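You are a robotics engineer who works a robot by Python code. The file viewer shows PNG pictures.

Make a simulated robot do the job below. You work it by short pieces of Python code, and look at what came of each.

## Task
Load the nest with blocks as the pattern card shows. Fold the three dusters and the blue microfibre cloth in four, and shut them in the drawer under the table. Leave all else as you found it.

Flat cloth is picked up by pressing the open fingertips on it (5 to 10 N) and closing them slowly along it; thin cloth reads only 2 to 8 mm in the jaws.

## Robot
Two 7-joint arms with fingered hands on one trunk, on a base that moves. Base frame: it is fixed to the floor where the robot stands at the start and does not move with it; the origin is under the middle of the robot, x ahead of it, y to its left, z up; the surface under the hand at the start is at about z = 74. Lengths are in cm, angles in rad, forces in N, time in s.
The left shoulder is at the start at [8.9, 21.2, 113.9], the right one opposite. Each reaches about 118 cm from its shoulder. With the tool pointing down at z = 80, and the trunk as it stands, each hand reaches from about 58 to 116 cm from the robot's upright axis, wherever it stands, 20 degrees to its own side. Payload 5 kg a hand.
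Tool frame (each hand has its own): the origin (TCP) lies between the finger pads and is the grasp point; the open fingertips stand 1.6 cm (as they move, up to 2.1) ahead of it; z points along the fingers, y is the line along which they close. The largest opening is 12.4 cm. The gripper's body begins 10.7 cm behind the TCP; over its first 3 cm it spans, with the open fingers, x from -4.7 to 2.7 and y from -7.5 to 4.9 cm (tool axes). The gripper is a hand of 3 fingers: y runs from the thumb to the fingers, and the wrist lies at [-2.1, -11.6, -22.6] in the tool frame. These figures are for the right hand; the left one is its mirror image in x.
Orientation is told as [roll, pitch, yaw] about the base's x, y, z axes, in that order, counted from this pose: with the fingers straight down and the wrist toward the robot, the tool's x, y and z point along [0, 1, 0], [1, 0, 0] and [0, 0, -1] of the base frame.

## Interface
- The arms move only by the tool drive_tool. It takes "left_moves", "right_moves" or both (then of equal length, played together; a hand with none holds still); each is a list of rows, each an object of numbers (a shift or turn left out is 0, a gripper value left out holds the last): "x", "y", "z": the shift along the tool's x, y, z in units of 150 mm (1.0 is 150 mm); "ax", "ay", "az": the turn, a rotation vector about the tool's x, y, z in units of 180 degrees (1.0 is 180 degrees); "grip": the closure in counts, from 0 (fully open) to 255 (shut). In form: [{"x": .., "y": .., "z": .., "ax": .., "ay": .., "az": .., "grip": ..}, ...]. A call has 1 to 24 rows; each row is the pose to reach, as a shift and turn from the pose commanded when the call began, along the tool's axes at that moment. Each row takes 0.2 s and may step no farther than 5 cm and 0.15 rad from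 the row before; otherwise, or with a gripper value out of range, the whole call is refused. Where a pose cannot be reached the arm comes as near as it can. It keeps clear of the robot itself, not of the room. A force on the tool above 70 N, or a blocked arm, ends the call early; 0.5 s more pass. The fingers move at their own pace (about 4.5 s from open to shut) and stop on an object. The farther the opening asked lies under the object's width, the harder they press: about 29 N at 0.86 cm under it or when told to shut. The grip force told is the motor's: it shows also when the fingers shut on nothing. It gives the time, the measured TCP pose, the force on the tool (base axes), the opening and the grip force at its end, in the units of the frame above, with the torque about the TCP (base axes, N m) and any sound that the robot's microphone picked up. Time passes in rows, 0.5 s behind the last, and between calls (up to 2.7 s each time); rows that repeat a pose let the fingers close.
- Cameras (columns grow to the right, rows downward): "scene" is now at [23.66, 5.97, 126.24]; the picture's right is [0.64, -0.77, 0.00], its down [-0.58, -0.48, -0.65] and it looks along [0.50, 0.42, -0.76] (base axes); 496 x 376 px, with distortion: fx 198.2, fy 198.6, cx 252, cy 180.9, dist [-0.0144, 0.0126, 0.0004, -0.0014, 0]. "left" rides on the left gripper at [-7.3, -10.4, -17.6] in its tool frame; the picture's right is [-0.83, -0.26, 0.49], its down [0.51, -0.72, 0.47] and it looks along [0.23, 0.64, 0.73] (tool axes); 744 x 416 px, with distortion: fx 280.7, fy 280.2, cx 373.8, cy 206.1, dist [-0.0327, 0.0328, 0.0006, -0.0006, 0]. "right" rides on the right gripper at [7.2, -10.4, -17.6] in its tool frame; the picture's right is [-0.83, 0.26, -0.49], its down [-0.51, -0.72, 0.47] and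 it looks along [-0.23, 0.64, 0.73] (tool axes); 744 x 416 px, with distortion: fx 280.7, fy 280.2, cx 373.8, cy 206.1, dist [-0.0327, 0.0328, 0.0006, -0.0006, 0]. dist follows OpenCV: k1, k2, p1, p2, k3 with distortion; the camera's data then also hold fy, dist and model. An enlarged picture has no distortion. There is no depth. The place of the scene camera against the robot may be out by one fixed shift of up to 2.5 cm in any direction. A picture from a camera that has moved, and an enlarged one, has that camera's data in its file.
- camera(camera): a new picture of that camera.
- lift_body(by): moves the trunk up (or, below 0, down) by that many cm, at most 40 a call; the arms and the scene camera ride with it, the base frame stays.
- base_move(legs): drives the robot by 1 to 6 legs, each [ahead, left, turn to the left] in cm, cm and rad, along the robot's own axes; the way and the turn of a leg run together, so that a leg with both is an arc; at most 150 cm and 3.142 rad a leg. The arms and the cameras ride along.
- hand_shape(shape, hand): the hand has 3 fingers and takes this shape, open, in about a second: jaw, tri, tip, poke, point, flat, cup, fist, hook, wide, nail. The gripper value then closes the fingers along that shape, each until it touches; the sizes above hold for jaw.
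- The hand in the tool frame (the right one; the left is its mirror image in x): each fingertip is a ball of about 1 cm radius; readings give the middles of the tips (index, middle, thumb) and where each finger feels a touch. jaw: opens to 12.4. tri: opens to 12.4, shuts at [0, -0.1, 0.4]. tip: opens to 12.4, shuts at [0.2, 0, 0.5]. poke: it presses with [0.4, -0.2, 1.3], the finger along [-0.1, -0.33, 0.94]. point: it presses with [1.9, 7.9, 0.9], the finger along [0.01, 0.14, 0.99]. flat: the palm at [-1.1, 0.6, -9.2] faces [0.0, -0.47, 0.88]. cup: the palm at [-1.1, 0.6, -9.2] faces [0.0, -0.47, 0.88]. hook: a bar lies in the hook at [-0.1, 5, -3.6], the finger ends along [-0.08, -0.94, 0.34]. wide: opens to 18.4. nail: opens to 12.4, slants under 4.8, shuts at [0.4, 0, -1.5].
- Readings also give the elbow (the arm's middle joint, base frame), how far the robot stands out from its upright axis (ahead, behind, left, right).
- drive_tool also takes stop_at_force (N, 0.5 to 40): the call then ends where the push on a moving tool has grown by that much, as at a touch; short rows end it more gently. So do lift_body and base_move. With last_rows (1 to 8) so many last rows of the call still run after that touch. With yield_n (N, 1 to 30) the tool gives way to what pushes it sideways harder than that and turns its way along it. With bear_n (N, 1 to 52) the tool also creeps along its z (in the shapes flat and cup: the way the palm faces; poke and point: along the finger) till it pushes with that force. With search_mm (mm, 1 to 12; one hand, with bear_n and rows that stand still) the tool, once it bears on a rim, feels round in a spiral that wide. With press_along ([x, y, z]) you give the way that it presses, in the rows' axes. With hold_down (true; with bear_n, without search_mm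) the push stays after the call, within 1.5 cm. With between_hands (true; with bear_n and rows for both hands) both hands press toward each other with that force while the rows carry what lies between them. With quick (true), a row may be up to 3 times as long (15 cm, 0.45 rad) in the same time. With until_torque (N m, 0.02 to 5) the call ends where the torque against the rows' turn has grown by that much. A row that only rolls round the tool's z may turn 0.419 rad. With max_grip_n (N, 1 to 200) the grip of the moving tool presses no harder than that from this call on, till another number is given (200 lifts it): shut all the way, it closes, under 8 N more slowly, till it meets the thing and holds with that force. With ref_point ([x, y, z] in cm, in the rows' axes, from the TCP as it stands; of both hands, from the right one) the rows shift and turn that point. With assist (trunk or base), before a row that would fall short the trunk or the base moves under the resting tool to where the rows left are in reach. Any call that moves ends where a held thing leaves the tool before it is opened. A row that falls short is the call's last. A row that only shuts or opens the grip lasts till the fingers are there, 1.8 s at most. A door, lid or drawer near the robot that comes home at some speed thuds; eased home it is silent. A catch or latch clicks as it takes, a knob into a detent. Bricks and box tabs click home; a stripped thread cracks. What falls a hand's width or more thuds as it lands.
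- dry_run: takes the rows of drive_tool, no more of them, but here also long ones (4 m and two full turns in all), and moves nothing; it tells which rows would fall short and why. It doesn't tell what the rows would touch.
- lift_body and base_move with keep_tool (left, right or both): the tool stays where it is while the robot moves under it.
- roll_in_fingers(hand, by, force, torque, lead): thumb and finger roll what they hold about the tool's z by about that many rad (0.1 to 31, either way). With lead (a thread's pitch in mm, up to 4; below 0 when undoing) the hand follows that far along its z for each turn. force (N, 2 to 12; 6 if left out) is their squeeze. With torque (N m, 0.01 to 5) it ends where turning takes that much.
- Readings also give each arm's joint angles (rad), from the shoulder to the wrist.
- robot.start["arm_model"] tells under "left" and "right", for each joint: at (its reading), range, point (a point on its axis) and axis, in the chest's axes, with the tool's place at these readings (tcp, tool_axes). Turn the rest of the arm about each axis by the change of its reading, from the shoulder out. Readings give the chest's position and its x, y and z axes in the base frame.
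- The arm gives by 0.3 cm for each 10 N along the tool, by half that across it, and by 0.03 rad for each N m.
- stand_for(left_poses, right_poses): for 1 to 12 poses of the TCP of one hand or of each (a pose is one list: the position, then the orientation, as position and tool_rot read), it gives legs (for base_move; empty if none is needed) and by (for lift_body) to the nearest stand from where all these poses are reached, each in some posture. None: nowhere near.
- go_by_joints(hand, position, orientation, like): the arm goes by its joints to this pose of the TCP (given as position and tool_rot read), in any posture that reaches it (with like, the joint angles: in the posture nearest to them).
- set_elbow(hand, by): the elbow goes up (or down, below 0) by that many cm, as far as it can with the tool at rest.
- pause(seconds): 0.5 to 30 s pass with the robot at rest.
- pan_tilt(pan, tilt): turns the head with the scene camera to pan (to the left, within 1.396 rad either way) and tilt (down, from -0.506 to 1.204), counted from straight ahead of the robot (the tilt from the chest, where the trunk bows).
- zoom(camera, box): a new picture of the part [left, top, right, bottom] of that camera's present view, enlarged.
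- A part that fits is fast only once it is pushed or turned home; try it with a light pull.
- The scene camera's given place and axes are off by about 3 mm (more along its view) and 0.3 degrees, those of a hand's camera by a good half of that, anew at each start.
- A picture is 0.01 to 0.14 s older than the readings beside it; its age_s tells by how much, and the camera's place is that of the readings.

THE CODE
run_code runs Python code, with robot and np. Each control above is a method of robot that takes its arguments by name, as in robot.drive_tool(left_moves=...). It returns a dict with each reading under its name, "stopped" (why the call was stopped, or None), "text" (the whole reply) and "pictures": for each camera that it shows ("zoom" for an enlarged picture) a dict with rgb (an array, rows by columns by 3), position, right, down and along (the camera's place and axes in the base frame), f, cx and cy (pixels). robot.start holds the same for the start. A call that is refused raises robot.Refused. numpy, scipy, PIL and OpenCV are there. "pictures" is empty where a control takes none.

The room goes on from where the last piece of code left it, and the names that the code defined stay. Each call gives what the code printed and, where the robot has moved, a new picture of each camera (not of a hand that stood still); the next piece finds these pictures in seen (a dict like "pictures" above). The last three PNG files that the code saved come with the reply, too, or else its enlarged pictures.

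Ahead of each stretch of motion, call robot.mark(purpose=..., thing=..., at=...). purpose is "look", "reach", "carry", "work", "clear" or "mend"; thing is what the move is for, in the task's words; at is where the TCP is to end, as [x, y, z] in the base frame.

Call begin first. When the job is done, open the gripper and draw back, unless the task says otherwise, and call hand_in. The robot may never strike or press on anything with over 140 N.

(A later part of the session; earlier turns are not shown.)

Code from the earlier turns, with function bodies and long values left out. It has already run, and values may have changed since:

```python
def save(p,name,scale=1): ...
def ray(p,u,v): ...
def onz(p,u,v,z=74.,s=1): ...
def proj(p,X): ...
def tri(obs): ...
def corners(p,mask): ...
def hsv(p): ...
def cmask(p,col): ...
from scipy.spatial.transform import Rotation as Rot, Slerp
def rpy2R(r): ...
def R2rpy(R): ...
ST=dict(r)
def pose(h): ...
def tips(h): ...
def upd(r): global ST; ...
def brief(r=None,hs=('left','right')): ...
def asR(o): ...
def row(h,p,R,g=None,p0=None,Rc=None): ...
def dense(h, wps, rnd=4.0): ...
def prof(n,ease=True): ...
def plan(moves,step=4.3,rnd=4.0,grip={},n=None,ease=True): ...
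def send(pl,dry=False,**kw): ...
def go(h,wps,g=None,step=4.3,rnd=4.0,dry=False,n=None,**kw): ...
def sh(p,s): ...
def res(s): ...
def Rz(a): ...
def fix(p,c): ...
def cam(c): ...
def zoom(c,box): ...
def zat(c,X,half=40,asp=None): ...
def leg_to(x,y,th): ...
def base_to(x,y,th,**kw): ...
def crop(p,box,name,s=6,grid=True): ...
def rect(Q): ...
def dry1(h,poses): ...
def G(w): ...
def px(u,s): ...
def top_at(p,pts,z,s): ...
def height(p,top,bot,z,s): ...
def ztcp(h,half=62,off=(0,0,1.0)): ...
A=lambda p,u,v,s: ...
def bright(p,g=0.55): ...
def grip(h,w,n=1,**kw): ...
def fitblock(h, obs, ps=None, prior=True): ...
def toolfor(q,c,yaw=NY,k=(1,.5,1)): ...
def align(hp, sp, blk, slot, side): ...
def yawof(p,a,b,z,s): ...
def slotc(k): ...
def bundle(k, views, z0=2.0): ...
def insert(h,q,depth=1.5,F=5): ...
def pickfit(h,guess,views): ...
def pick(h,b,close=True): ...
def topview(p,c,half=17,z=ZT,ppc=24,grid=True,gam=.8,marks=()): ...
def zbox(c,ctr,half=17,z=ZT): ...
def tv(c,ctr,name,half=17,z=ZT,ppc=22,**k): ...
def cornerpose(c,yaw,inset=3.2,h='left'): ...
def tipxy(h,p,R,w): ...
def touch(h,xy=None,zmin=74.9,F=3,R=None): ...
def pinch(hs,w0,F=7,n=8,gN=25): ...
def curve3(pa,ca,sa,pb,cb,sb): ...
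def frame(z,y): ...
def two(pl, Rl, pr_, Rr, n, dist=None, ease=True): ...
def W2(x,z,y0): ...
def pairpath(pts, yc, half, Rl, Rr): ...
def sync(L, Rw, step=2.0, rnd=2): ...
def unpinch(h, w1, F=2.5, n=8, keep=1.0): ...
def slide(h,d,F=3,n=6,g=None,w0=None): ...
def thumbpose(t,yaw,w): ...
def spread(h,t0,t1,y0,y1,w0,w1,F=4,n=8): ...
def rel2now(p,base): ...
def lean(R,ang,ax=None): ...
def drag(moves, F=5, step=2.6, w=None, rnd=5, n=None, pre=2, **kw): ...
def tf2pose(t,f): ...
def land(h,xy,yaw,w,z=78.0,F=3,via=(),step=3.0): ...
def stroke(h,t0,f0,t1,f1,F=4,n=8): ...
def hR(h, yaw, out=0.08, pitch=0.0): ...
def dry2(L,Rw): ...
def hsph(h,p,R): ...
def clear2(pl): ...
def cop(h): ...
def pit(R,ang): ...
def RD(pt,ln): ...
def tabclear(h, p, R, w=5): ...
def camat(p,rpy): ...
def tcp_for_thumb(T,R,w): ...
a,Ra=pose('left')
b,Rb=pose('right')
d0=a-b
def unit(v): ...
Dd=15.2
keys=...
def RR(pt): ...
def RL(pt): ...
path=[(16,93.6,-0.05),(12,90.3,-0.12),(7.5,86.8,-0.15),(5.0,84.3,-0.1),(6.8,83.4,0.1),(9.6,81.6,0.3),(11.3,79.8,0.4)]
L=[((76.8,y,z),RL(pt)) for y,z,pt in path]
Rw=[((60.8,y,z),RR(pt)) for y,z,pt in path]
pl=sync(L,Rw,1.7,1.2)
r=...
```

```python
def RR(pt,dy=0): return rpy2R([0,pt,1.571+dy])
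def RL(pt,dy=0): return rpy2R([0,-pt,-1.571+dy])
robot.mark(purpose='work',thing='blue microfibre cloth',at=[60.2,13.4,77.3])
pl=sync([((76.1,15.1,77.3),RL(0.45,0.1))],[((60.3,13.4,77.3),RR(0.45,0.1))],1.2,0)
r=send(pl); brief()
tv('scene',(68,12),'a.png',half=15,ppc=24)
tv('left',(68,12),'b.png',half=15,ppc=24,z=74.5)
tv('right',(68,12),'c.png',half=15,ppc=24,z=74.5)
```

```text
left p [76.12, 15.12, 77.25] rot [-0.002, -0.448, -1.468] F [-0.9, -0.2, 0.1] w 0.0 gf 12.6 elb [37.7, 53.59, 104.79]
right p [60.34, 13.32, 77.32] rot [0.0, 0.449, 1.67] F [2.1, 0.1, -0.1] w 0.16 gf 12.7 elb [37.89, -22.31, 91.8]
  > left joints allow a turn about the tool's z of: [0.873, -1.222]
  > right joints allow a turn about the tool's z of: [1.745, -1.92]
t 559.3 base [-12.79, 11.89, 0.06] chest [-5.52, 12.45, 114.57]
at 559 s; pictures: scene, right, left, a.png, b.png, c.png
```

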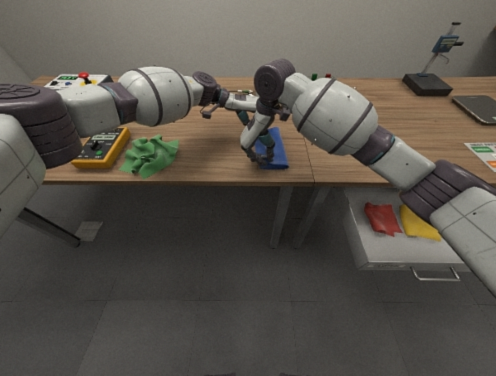

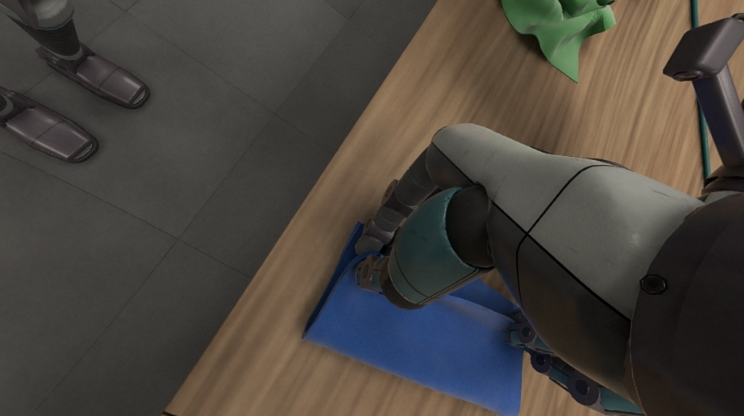

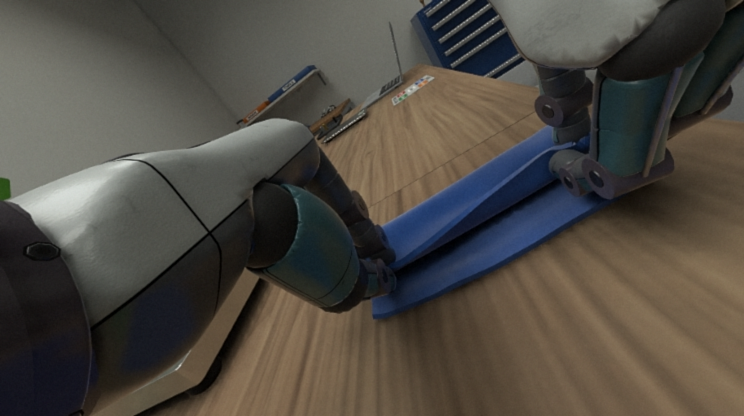

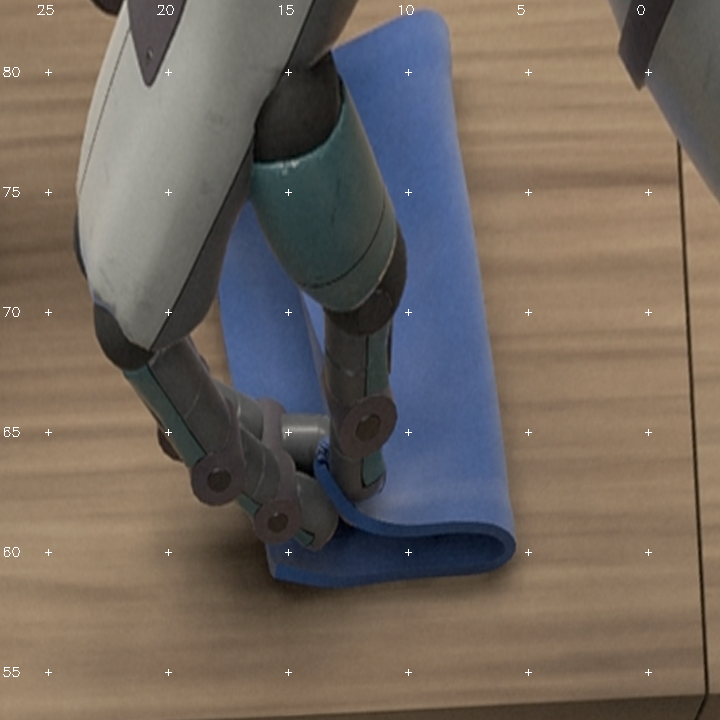

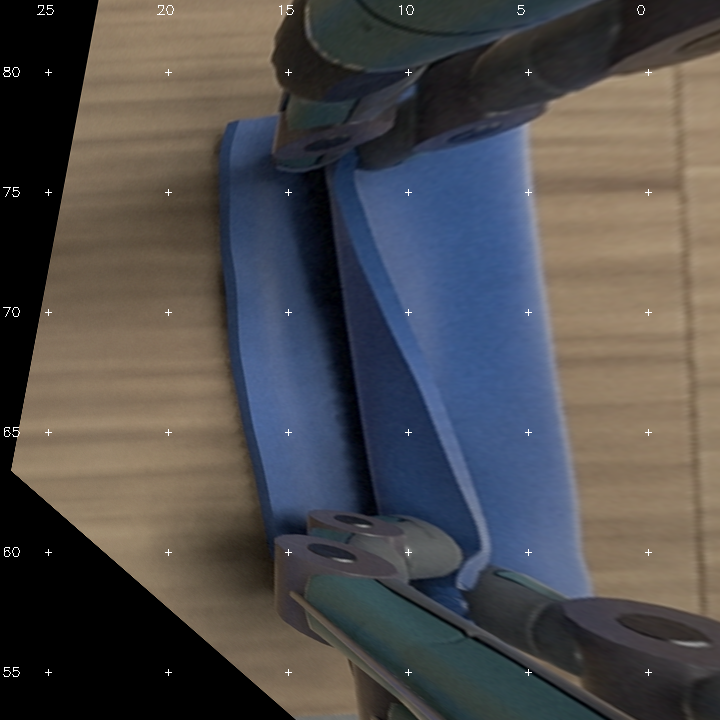

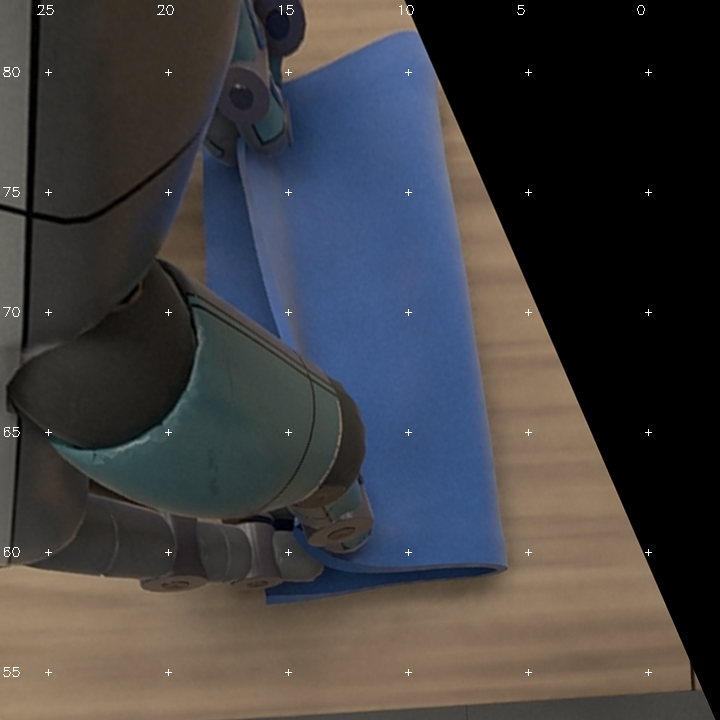

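```python
robot.mark(purpose='clear',thing='blue microfibre cloth',at=[60,16.8,77.0])
out={}
for h,Rf in (('left',RL(0.1,0.1)),('right',RR(0.1,0.1))):
    p,R=pose(h); S=Slerp([0,1],Rot.from_matrix([R,Rf])); rows=[]
    for s in np.linspace(0,1,10)[1:]:
        w=0.5+4.5*s
        rows.append((p+np.array([-0.25*s,(w-.5)/2+1.1*s**1.5,-0.3*s]),S(s).as_matrix(),G(w)))
    out[h]=rows
r=send(out); brief()
tv('scene',(68,12),'a.png',half=15,ppc=24)
tv('left',(68,12),'b.png',half=15,ppc=24,z=74.7)
tv('right',(68,12),'c.png',half=15,ppc=24,z=74.7)
```

```text
left p [75.92, 18.5, 77.01] rot [0.003, -0.105, -1.466] F [0.0, 0.1, 0.3] w 4.8 gf 0.1 elb [39.31, 52.0, 112.19]
right p [60.08, 16.69, 77.04] rot [-0.003, 0.101, 1.67] F [0.6, 0.4, -0.2] w 4.68 gf 0.1 elb [34.99, -24.09, 88.08]
  > left joints allow a turn about the tool's z of: [0.873, -0.873]
  > right joints allow a turn about the tool's z of: [2.094, -2.094]
t 561.7 base [-12.79, 11.9, 0.06] chest [-5.52, 12.46, 114.56]
at 562 s; pictures: scene, right, left, a.png, b.png, c.png
```

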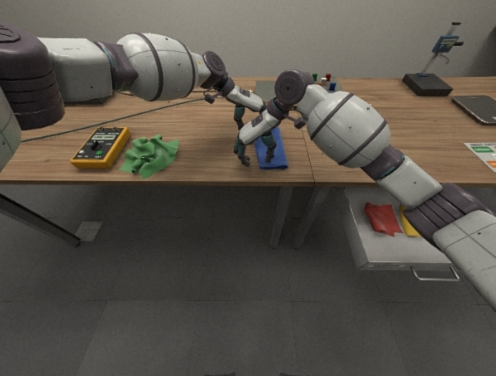

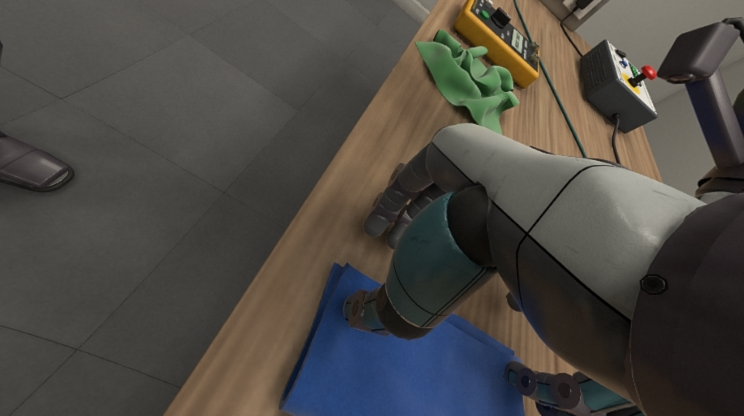

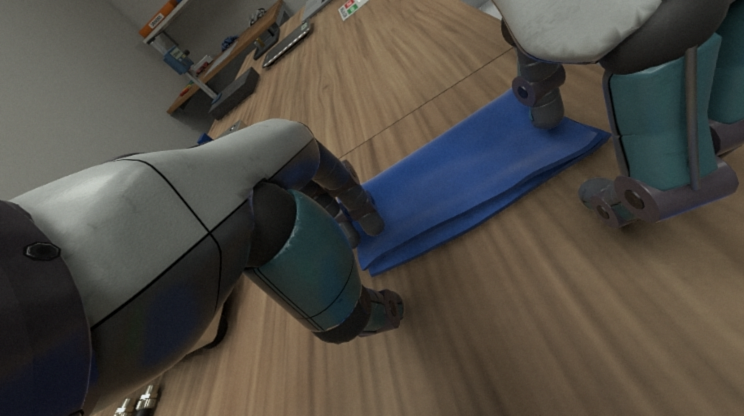

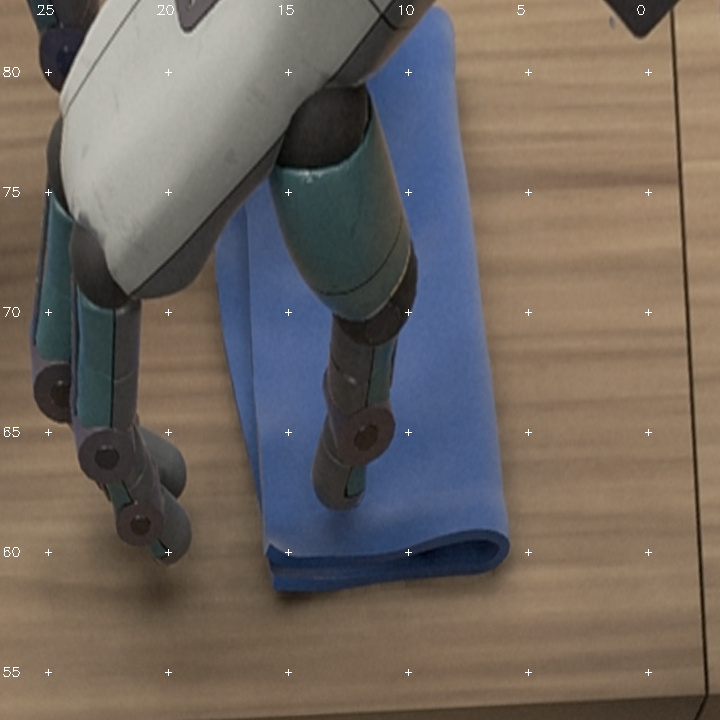

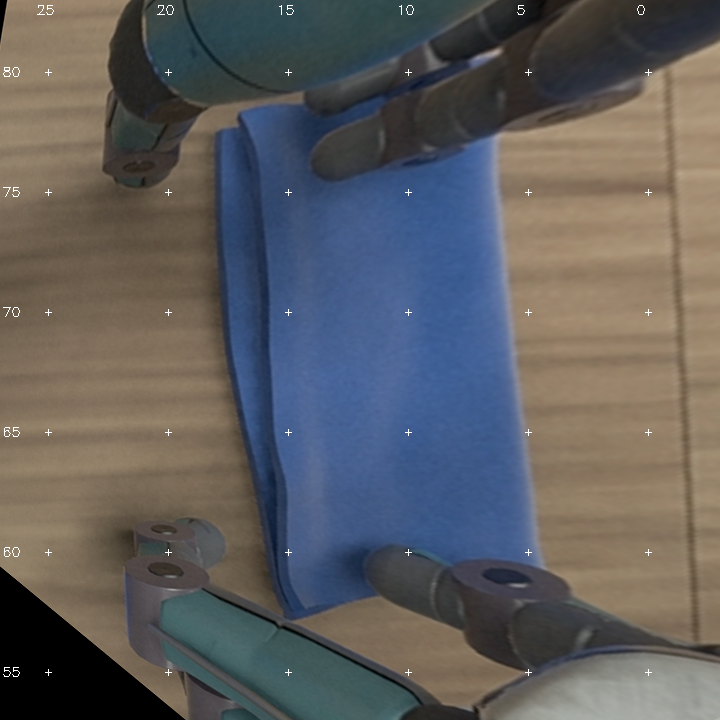

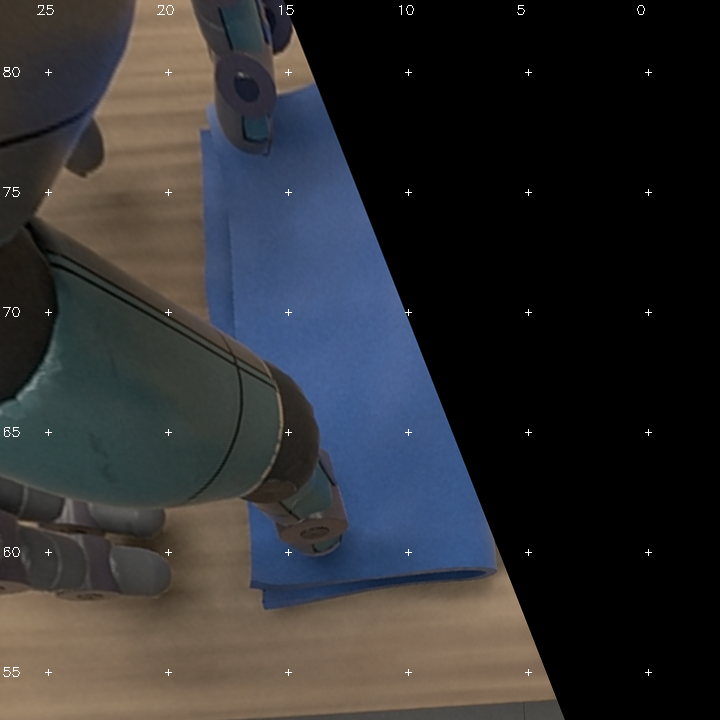

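```python
a,Ra=pose('left'); b,Rb=pose('right')
R2=rpy2R([0,-0.012,0.11])
pl=plan({'left':[(a+[0,0.5,4],None),((74,34,87),[0,0,-0.9]),((62,48,88),[0,0,-0.2])],'right':[(b+[0,0,4],None),((61.5,14,82),[0,0,0.9]),((68.7,12.8,79),R2)]},4.3,3)
print(clear2(pl)); assert clear2(pl).min()>1
r=send(pl,dry=True)
pl['right']=[(x,y,None if i<2 else G(7)) for i,(x,y,_) in enumerate(pl['right'])]
robot.mark(purpose='reach',thing='blue microfibre cloth',at=[68.7,12.8,79])
r=send(pl); brief(); print(tips('right'))
tv('scene',(69,12),'a.png',half=14,ppc=24,z=74.8,marks=tips('right')[:,:2])
tv('right',(69,12),'b.png',half=14,ppc=24,z=74.8,marks=tips('right')[:,:2])
tv('left',(69,12),'c.png',half=14,ppc=24,z=74.8,marks=tips('right')[:,:2])
```

```text
[ 8.4  8.3  8.8  8.1  8.4  9.4 10.9 12.1 13.3 15.2 17.9 20.8 20.7 20.9 21.2]
every row is in reach
left fingertips at the last pose, as now bent (base frame): [[65.3, 46.4, 87.6], [65.8, 48.9, 87.6], [58.7, 48.7, 87.8]]
right fingertips at the last pose, as now bent (base frame): [[72.0, 14.0, 78.5], [72.4, 11.6, 78.5], [65.2, 12.4, 78.5]]
left p [62.16, 48.02, 88.07] rot [0.0, 0.001, -0.203] F [0.2, 0.0, 0.2] w 4.99 gf 0.1 elb [21.79, 51.0, 77.6]
right p [68.71, 12.8, 78.96] rot [-0.002, -0.012, 0.108] F [0.8, 0.1, -0.2] w 6.75 gf 0.1 elb [32.37, -22.98, 84.01]
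  > left joints allow a turn about the tool's z of: [6.283, 0.0]
  > right joints allow a turn about the tool's z of: [0.698, -3.665]
t 567.6 base [-12.79, 11.89, 0.06] chest [-5.52, 12.46, 114.53]
[[73.085 14.068 78.462]
 [73.228 11.73  78.496]
 [64.19  12.229 78.565]]
at 568 s; pictures: scene, right, left, a.png, b.png, c.png
```

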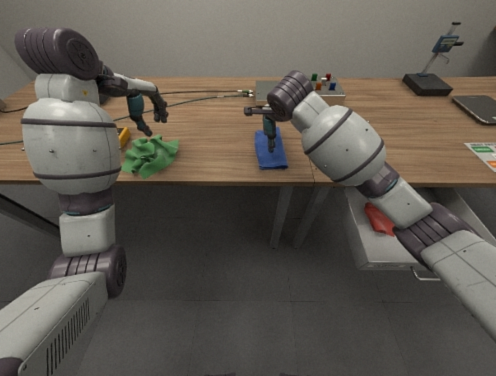

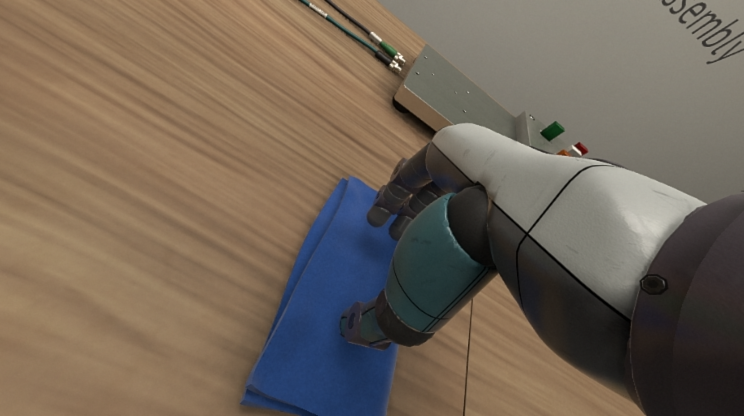

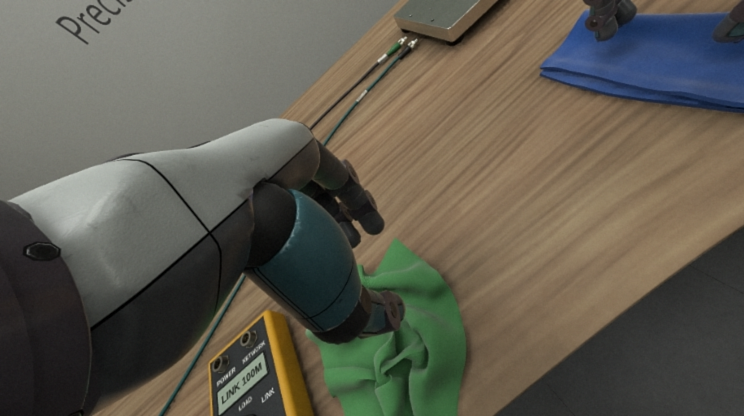

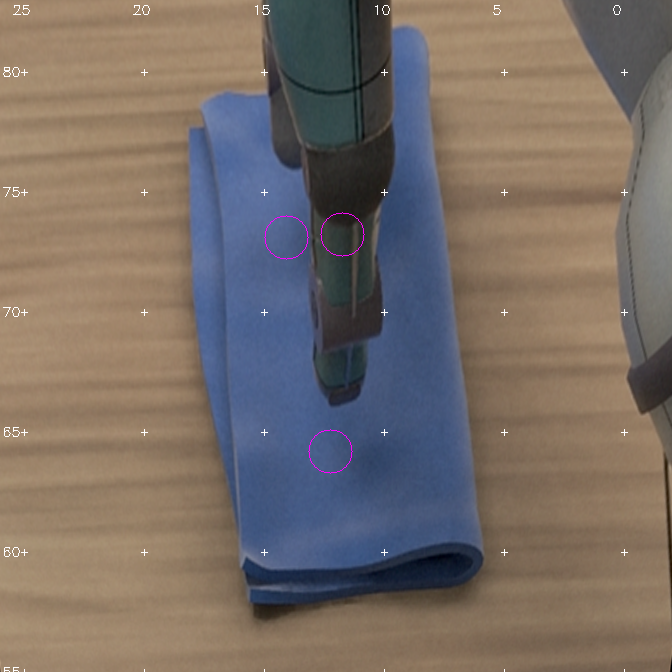

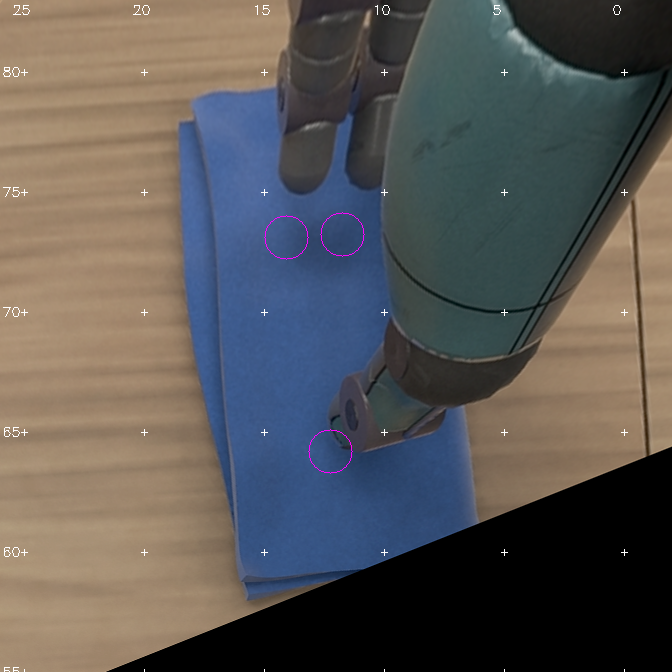

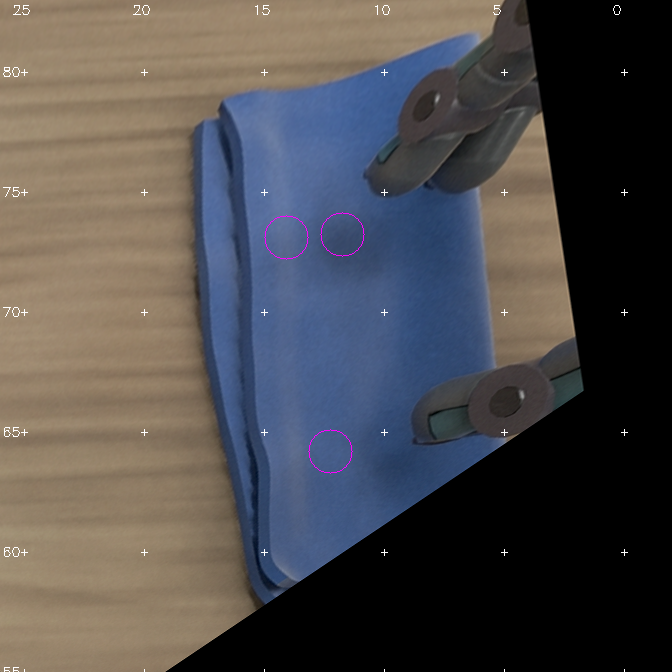

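```python
robot.mark(purpose='work',thing='blue microfibre cloth',at=[67.5,12.5,76.1])
R2=rpy2R([0,-0.014,0.11])
r=go('right',[((67.5,12.5,77.8),R2),((67.5,12.5,76.6),R2)],step=1.2,rnd=.8)
T0={h:(np.array(ST[h+'_wrist_force']),np.array(ST[h+'_torque'])) for h in('left','right')}
r=upd(robot.drive_tool(right_moves=[dict()]*5,bear_n=6)); brief(hs=['right']); print(tips('right'),cop('right'))
c=cop('right')[0]
if abs(c[0])<3.0:
    p,R=pose('right'); ws=np.linspace(7,3.8,8)[1:]
    rows=[dict()]+[row('right',p,rpy2R([0,-0.014-0.02*(i+1)/7,0.11]),G(w)) for i,w in enumerate(ws)]
    r=upd(robot.drive_tool(right_moves=rows,bear_n=6,max_grip_n=12)); brief(hs=['right']); print(cop('right'),tips('right'))
tv('right',(68,12),'a.png',half=12,ppc=28,z=74.8)
tv('left',(68,12),'c.png',half=12,ppc=28,z=74.8)
save(zat('left',(68,14,76),80),'b.png',1.3)
```

```text
right p [67.49, 12.58, 76.21] rot [0.005, -0.016, 0.11] F [0.5, -0.2, 5.4] w 7.02 gf 0.1 elb [30.82, -23.68, 82.5]
  > left_mean force: [0.16, 0.25, 0.15]
  > right_mean force: [0.41, 0.0, 3.02]
  > right joints allow a turn about the tool's z of: [0.873, -3.84]
t 569.8 base [-12.79, 11.89, 0.06] chest [-5.57, 12.46, 114.54]
[[71.864 13.861 75.736]
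 [72.011 11.523 75.752]
 [62.925 12.068 75.746]] (array([-0.2, -0.4]), np.float64(4.9))
right p [67.53, 12.6, 76.13] rot [0.0, -0.033, 0.112] F [1.7, -0.3, 6.2] w 3.35 gf 1.7 elb [30.6, -23.8, 82.4]
  > right joints allow a turn about the tool's z of: [0.873, -3.84]
t 572.0 base [-12.79, 11.89, 0.06] chest [-5.56, 12.45, 114.53]
(array([0.7, 1.1]), np.float64(5.7)) [[69.882 13.619 75.821]
 [70.333 11.235 75.797]
 [65.325 12.422 75.817]]
at 572 s; pictures: scene, right, a.png, c.png, b.png
```

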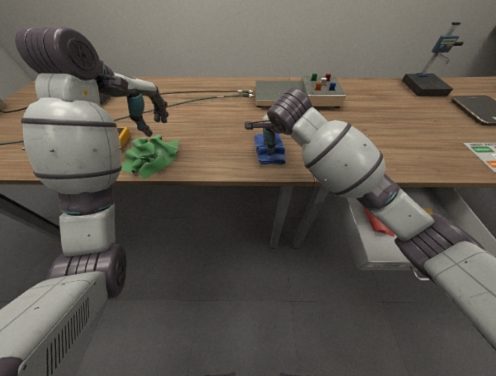

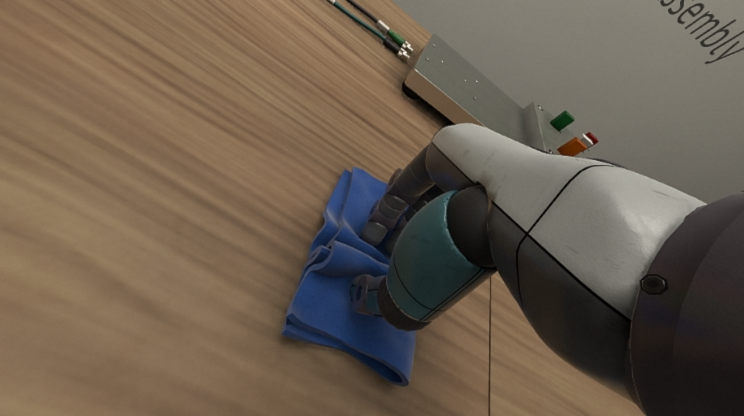

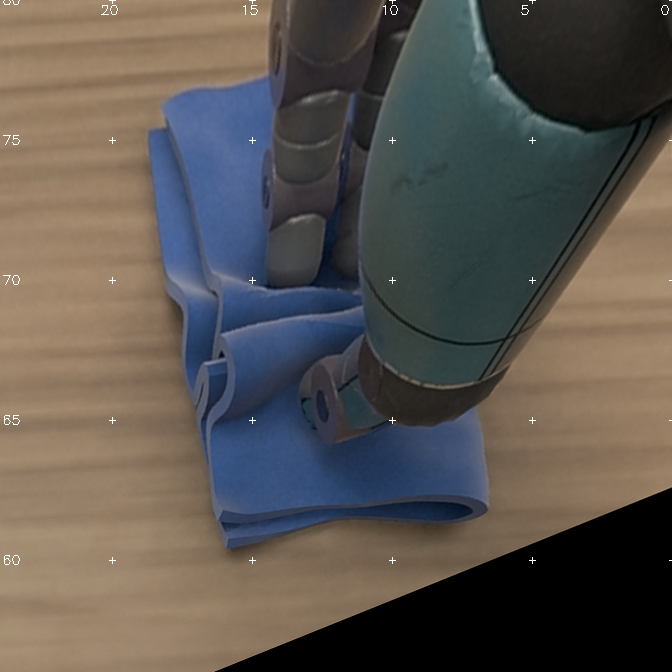

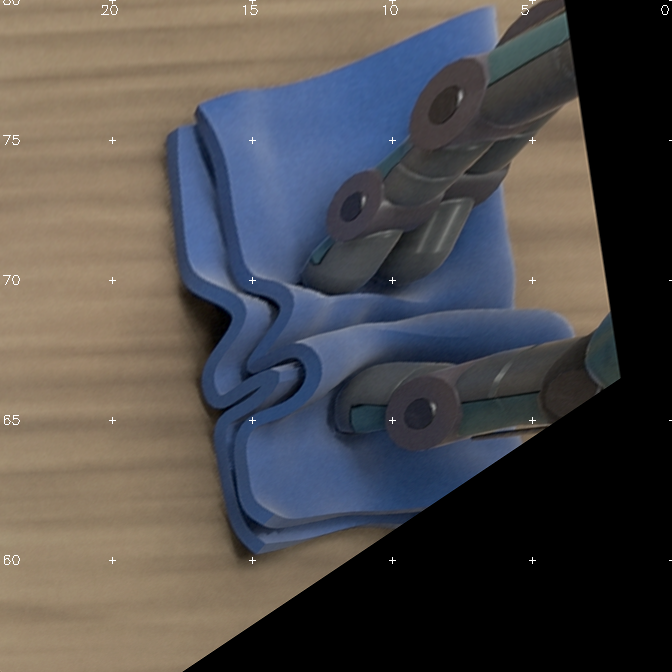

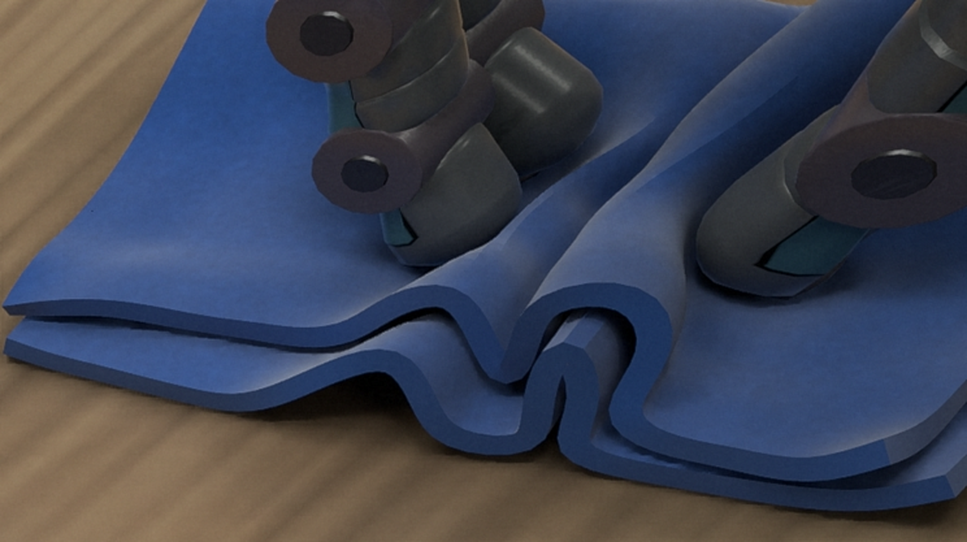

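```python
robot.mark(purpose='mend',thing='blue microfibre cloth',at=[68.6,12.5,77.8])
p,R=pose('right'); ws=np.linspace(3.5,7.3,8)[1:]
rows=[dict()]+[row('right',p,rpy2R([0,-0.034+0.02*(i+1)/7,0.11]),G(w)) for i,w in enumerate(ws)]; rows.append(rows[-1])
r=upd(robot.drive_tool(right_moves=rows,bear_n=5)); brief(hs=['right'])
p,R=pose('right')
r=send({'right':[(p+[0,0,1.0],R,None),(p+[0.2,0,1.9],R,None),(np.array([68.3,12.5,78.4]),R,G(6)),(np.array([68.6,12.5,78.4]),R,G(4.7)),(np.array([68.6,12.5,78.2]),R,G(4.7))]}); brief(hs=['right']); print(tips('right'))
tv('right',(68,12),'a.png',half=12,ppc=28,z=74.8,marks=tips('right')[:,:2])
tv('scene',(68,12),'c.png',half=12,ppc=28,z=74.8)
save(zat('left',(68,14,76),80),'b.png',1.3)
```

```text
right p [67.48, 12.56, 76.14] rot [0.002, -0.012, 0.112] F [-0.3, 0.1, 6.7] w 7.84 gf 11.3 elb [30.79, -23.61, 82.5]
  > right joints allow a turn about the tool's z of: [0.873, -3.84]
t 574.3 base [-12.79, 11.89, 0.06] chest [-5.6, 12.47, 114.55]
right p [68.61, 12.5, 77.84] rot [0.002, -0.009, 0.112] F [0.7, 0.0, -0.2] w 4.72 gf 0.2 elb [31.8, -23.1, 83.29]
  > right joints allow a turn about the tool's z of: [0.873, -3.665]
t 576.0 base [-12.79, 11.89, 0.06] chest [-5.52, 12.47, 114.55]
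[[71.809 13.716 77.302]
 [72.141 11.389 77.387]
 [65.243 12.132 77.44 ]]
at 576 s; pictures: scene, right, a.png, c.png, b.png
```

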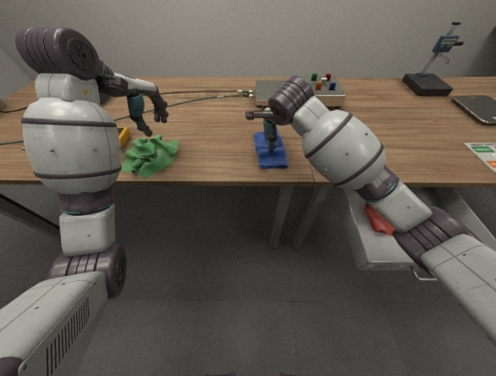

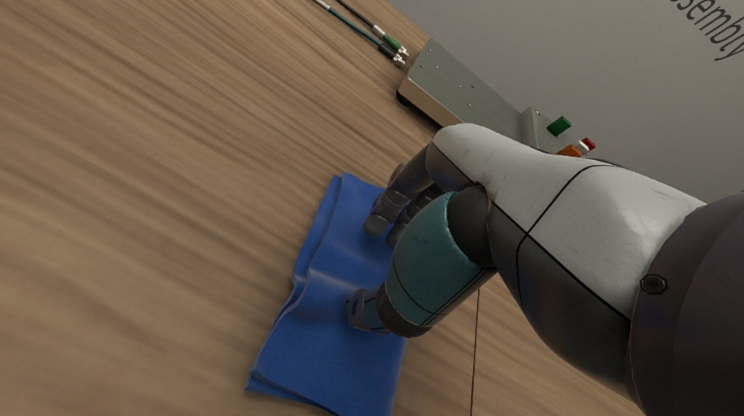

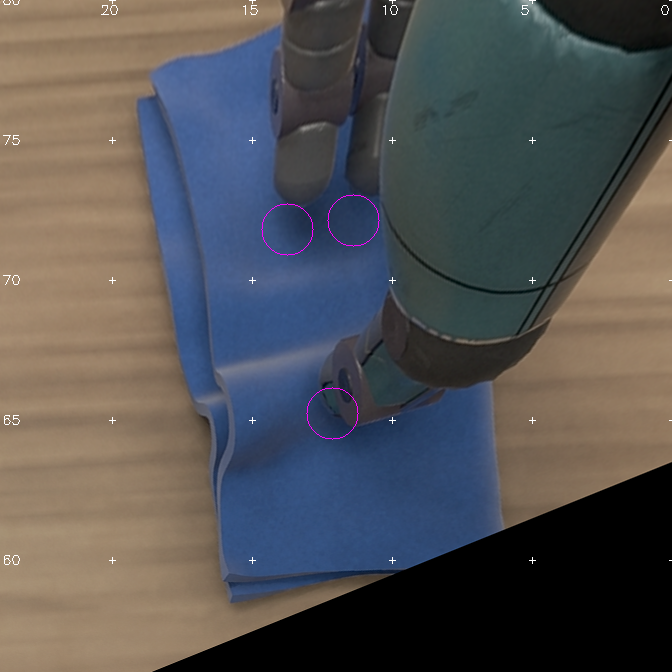

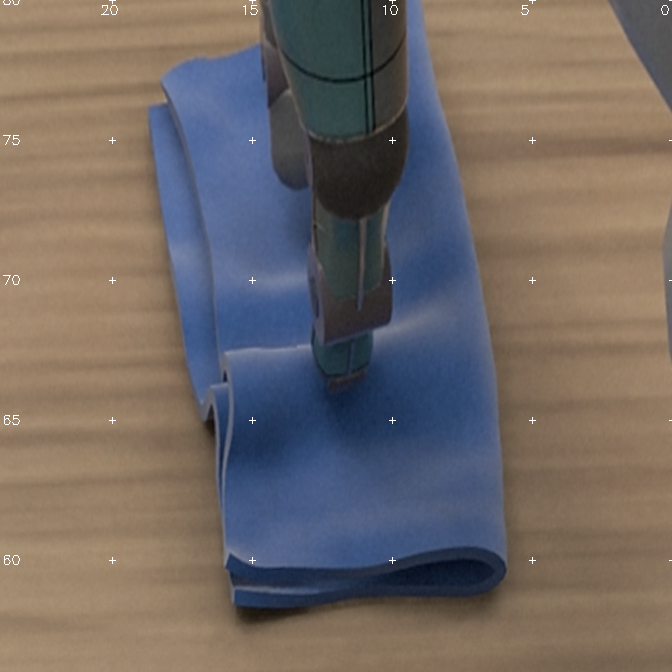

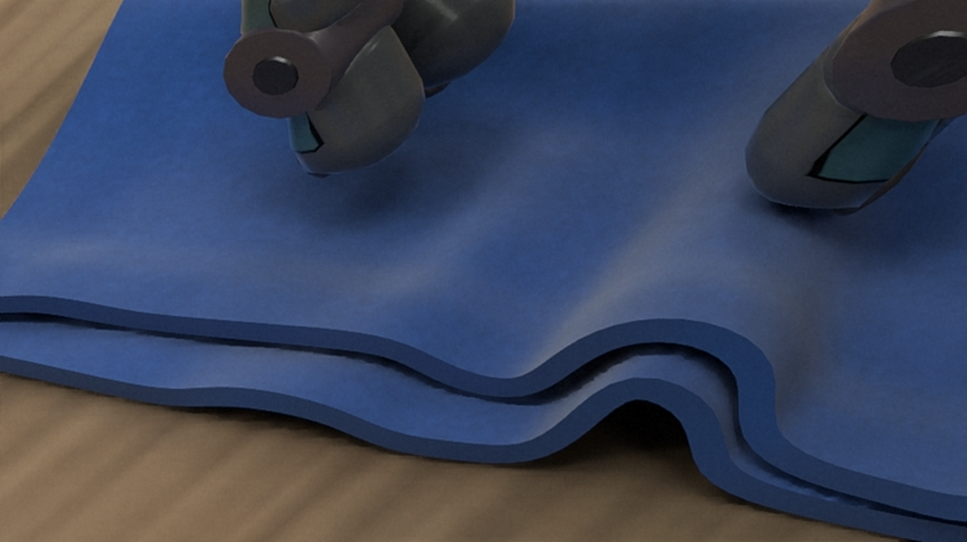

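```python
robot.mark(purpose='work',thing='blue microfibre cloth',at=[60.3,12,76.2])
r=touch('right',F=3,zmin=75.3)
p,R=pose('right')
r=drag({'right':[((p[0]-8.3,p[1]-0.5),0.07)]},F=5,n=6,rnd=0,pre=2); brief(hs=['right'])
robot.mark(purpose='reach',thing='blue microfibre cloth',at=[46.8,10.6,75.6])
p,R=pose('right'); Re=rpy2R([0,-1.2,0.07])
wps=[(p+[-0.5,0,3.5],R),((52,11.3,81.5),[0,-0.45,0.07]),((45.5,10.7,77.5),Re),((46.5,10.6,75.4),Re)]
print(dry1('right',wps))
pl=plan({'right':wps},4.0,2.5)
r=send(pl); brief(hs=['right']); print(tips('right'))
ps=zat('scene',(53,11,74),26); pr=zat('right',(51,11,74),120)
save(bright(ps,.8),'a.png',1.8); save(bright(pr,.75),'b.png',1.3)
tv('scene',(57,11),'c.png',half=10,ppc=30,z=74.5)
```

```text
right p [60.4, 11.99, 76.18] rot [0.0, -0.014, 0.075] F [3.0, 0.9, 6.4] w 3.67 gf 0.7 elb [27.51, -25.31, 80.1]
  > right joints allow a turn about the tool's z of: [0.524, -4.014]
t 579.8 base [-12.79, 11.89, 0.06] chest [-5.56, 12.48, 114.56]
every row is in reach
right p [46.41, 10.69, 75.21] rot [0.0, -1.197, 0.061] F [0.8, -0.1, -0.4] w 4.76 gf 0.1 elb [8.2, -35.21, 75.0]
  > right joints allow a turn about the tool's z of: [2.094, -4.712]
t 583.0 base [-12.79, 11.89, 0.06] chest [-5.51, 12.47, 114.55]
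[[47.983 11.638 78.073]
 [48.153  9.274 78.138]
 [45.555 10.588 71.841]]
at 583 s; pictures: scene, right, a.png, b.png, c.png
```

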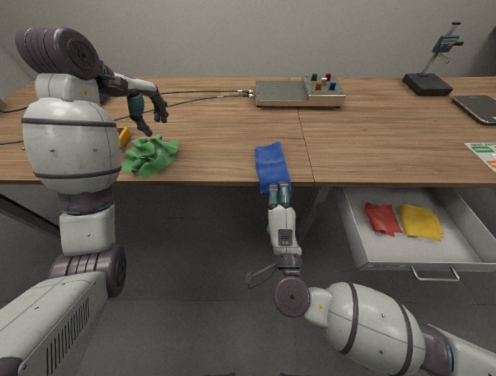

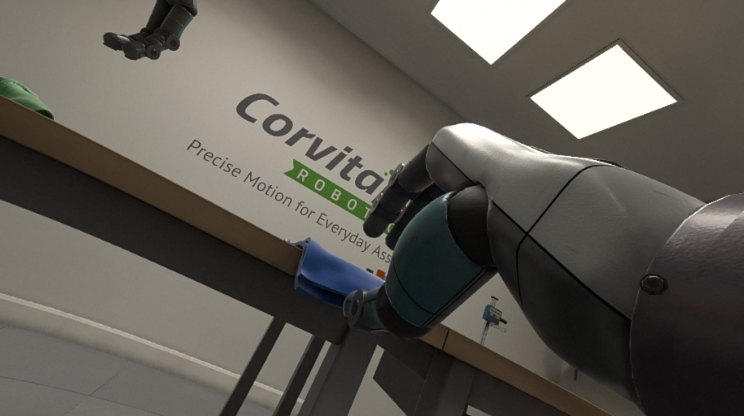

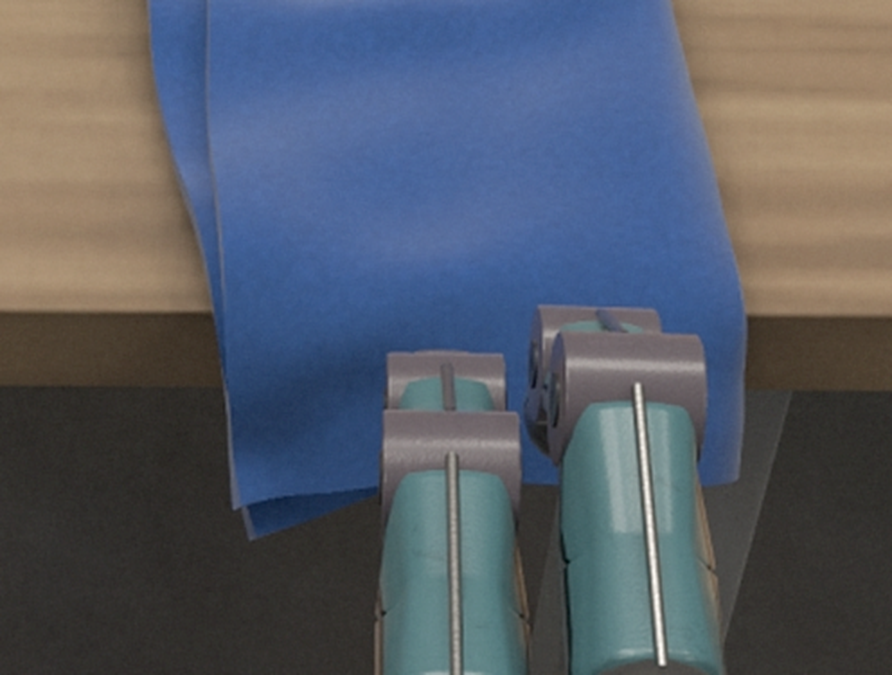

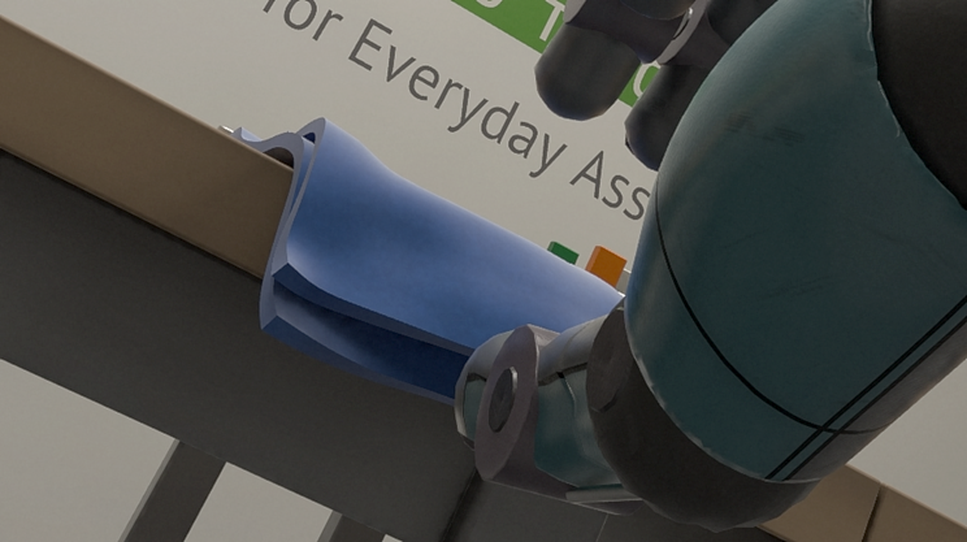

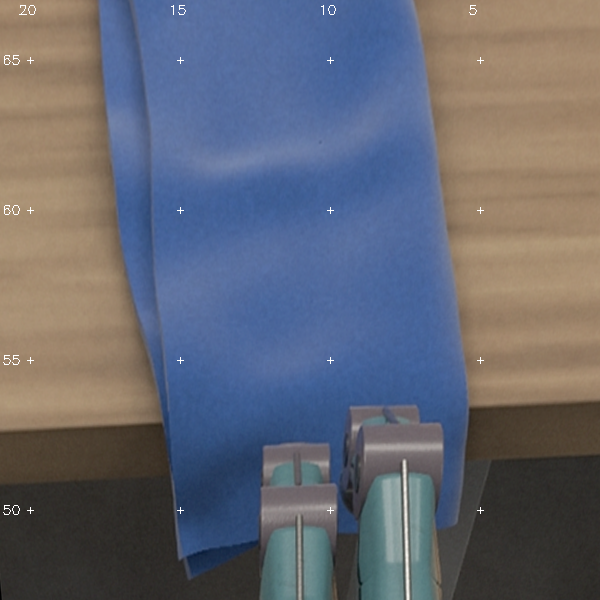

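```python
print('top corner',tri([A(ps,235,508,1.8),A(pr,283,270,1.3)]))
print('bottom corner',tri([A(ps,250,540,1.8),A(pr,268,325,1.3)]))
curve3(ps,[(300,498),(375,490)],1.8,pr,[(283,270),(330,305),(400,333),(470,356)],1.3)
curve3(ps,[(300,522),(370,495)],1.8,pr,[(268,328),(330,360),(390,383),(455,402)],1.3)
for u,v in [(455,402),(470,356)]: print([ (x,(lambda o,d:(o+d*(x-o[0])/d[0]).round(1))(*ray(pr,px(u,1.3),px(v,1.3)))) for x in (50,51,52)])
print(onz(ps,px(540,1.8),px(485,1.8),72.5),onz(ps,px(740,1.8),px(482,1.8),72.5))
```

```text
top corner (array([50.076, 14.973, 72.043]), [0.0031721038240504025, 0.0031721038240479682])
bottom corner (array([50.087, 14.675, 70.974]), [0.0324081522848183, 0.03240815228481408])
(300, 498) [50.52 13.72 71.85] 0.0 [331. 305.]
(375, 490) [50.71 12.29 71.96] 0.0 [392. 330.]
(300, 522) [50.63 13.68 70.89] 0.0 [309. 349.]
(370, 495) [51.33 12.32 70.91] 0.0 [363. 373.]
[(50, array([50. , 10.5, 71.2])), (51, array([51. , 10.3, 71.2])), (52, array([52. , 10. , 71.2]))]
[(50, array([50. , 10.7, 72.2])), (51, array([51. , 10.4, 72.2])), (52, array([52. , 10.2, 72.2]))]
[50.626  9.172 72.5  ] [50.917  5.351 72.5  ]
at 583 s; pictures: none, as the robot has not moved
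```

```python
robot.mark(purpose='reach',thing='blue microfibre cloth',at=[51.0,10.6,74.6])
def tT(T,w): return tcp_for_thumb((T[0],10.5,T[1]),Re,w)
r=go('right',[(tT((48,69.6),5.6),Re),(tT((51.95,69.6),5.6),Re)],g=G(5.6),step=1.3,rnd=1,stop_at_force=3); brief(hs=['right']); print(tips('right'))
save(bright(zat('right',(51,10.5,72),110),.75),'c.png',1.3)
```

```text
right p [53.07, 10.59, 73.31] rot [-0.005, -1.205, 0.073] F [0.9, -0.2, -0.1] w 5.46 gf 0.1 elb [11.19, -33.98, 75.2]
  > right joints allow a turn about the tool's z of: [2.967, -4.887]
t 586.2 base [-12.79, 11.89, 0.06] chest [-5.54, 12.48, 114.61]
[[54.821 11.538 76.641]
 [54.89   9.227 76.636]
 [52.084 10.526 69.555]]
at 586 s; pictures: scene, right, c.png
```

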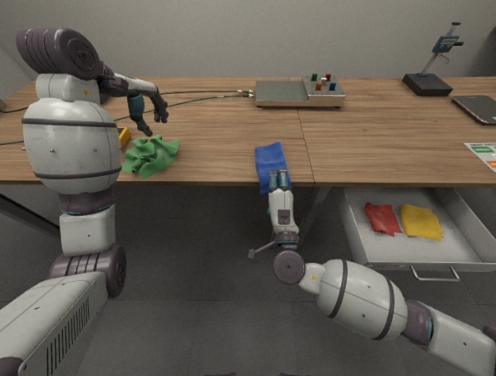

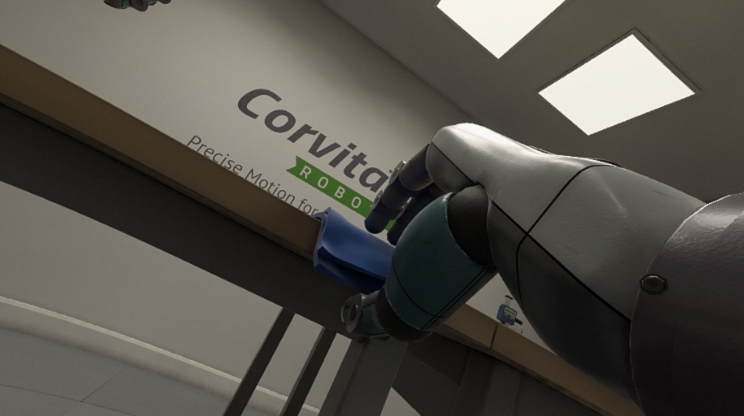

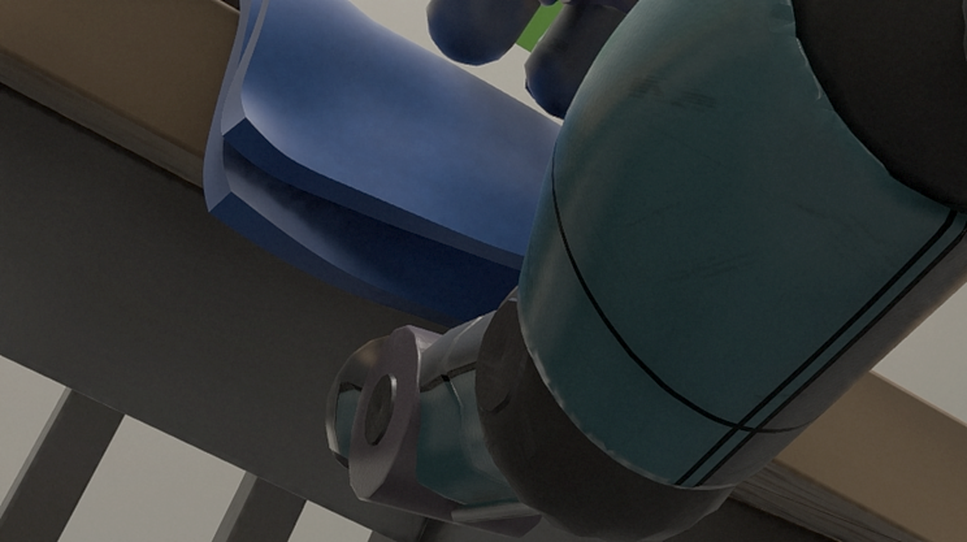

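```python
seq=[((52.3,69.9),5.2),((52.0,70.5),4.6),((51.5,71.2),4.0),((51.2,72.0),3.4),((51.1,72.7),2.8),((51.1,73.2),2.2),((51.1,73.4),1.6)]
rows=[(tT(T,w),Re,G(w)) for T,w in seq]+[(tT((51.1,73.5),0.7),Re,255)]*4
r=send({'right':rows},max_grip_n=10); brief(hs=['right']); print(tips('right'))
save(bright(zat('right',(51,11,74.5),110),.75),'c.png',1.3)
save(bright(zat('scene',(53,11,74),26),.8),'a.png',1.8)
```

```text
right p [51.24, 10.49, 74.94] rot [-0.005, -1.196, 0.082] F [0.8, -0.1, 0.2] w 0.0 gf 10.6 elb [10.71, -34.89, 75.58]
  > left_mean force: [0.05, 0.18, 0.28]
  > right_mean force: [0.81, -0.1, -0.08]
  > right joints allow a turn about the tool's z of: [2.967, -4.712]
t 588.9 base [-12.79, 11.89, 0.06] chest [-5.52, 12.49, 114.54]
[[51.923 11.406 75.32 ]
 [52.055  8.959 75.261]
 [51.099 10.536 73.307]]
at 589 s; pictures: scene, right, c.png, a.png
```

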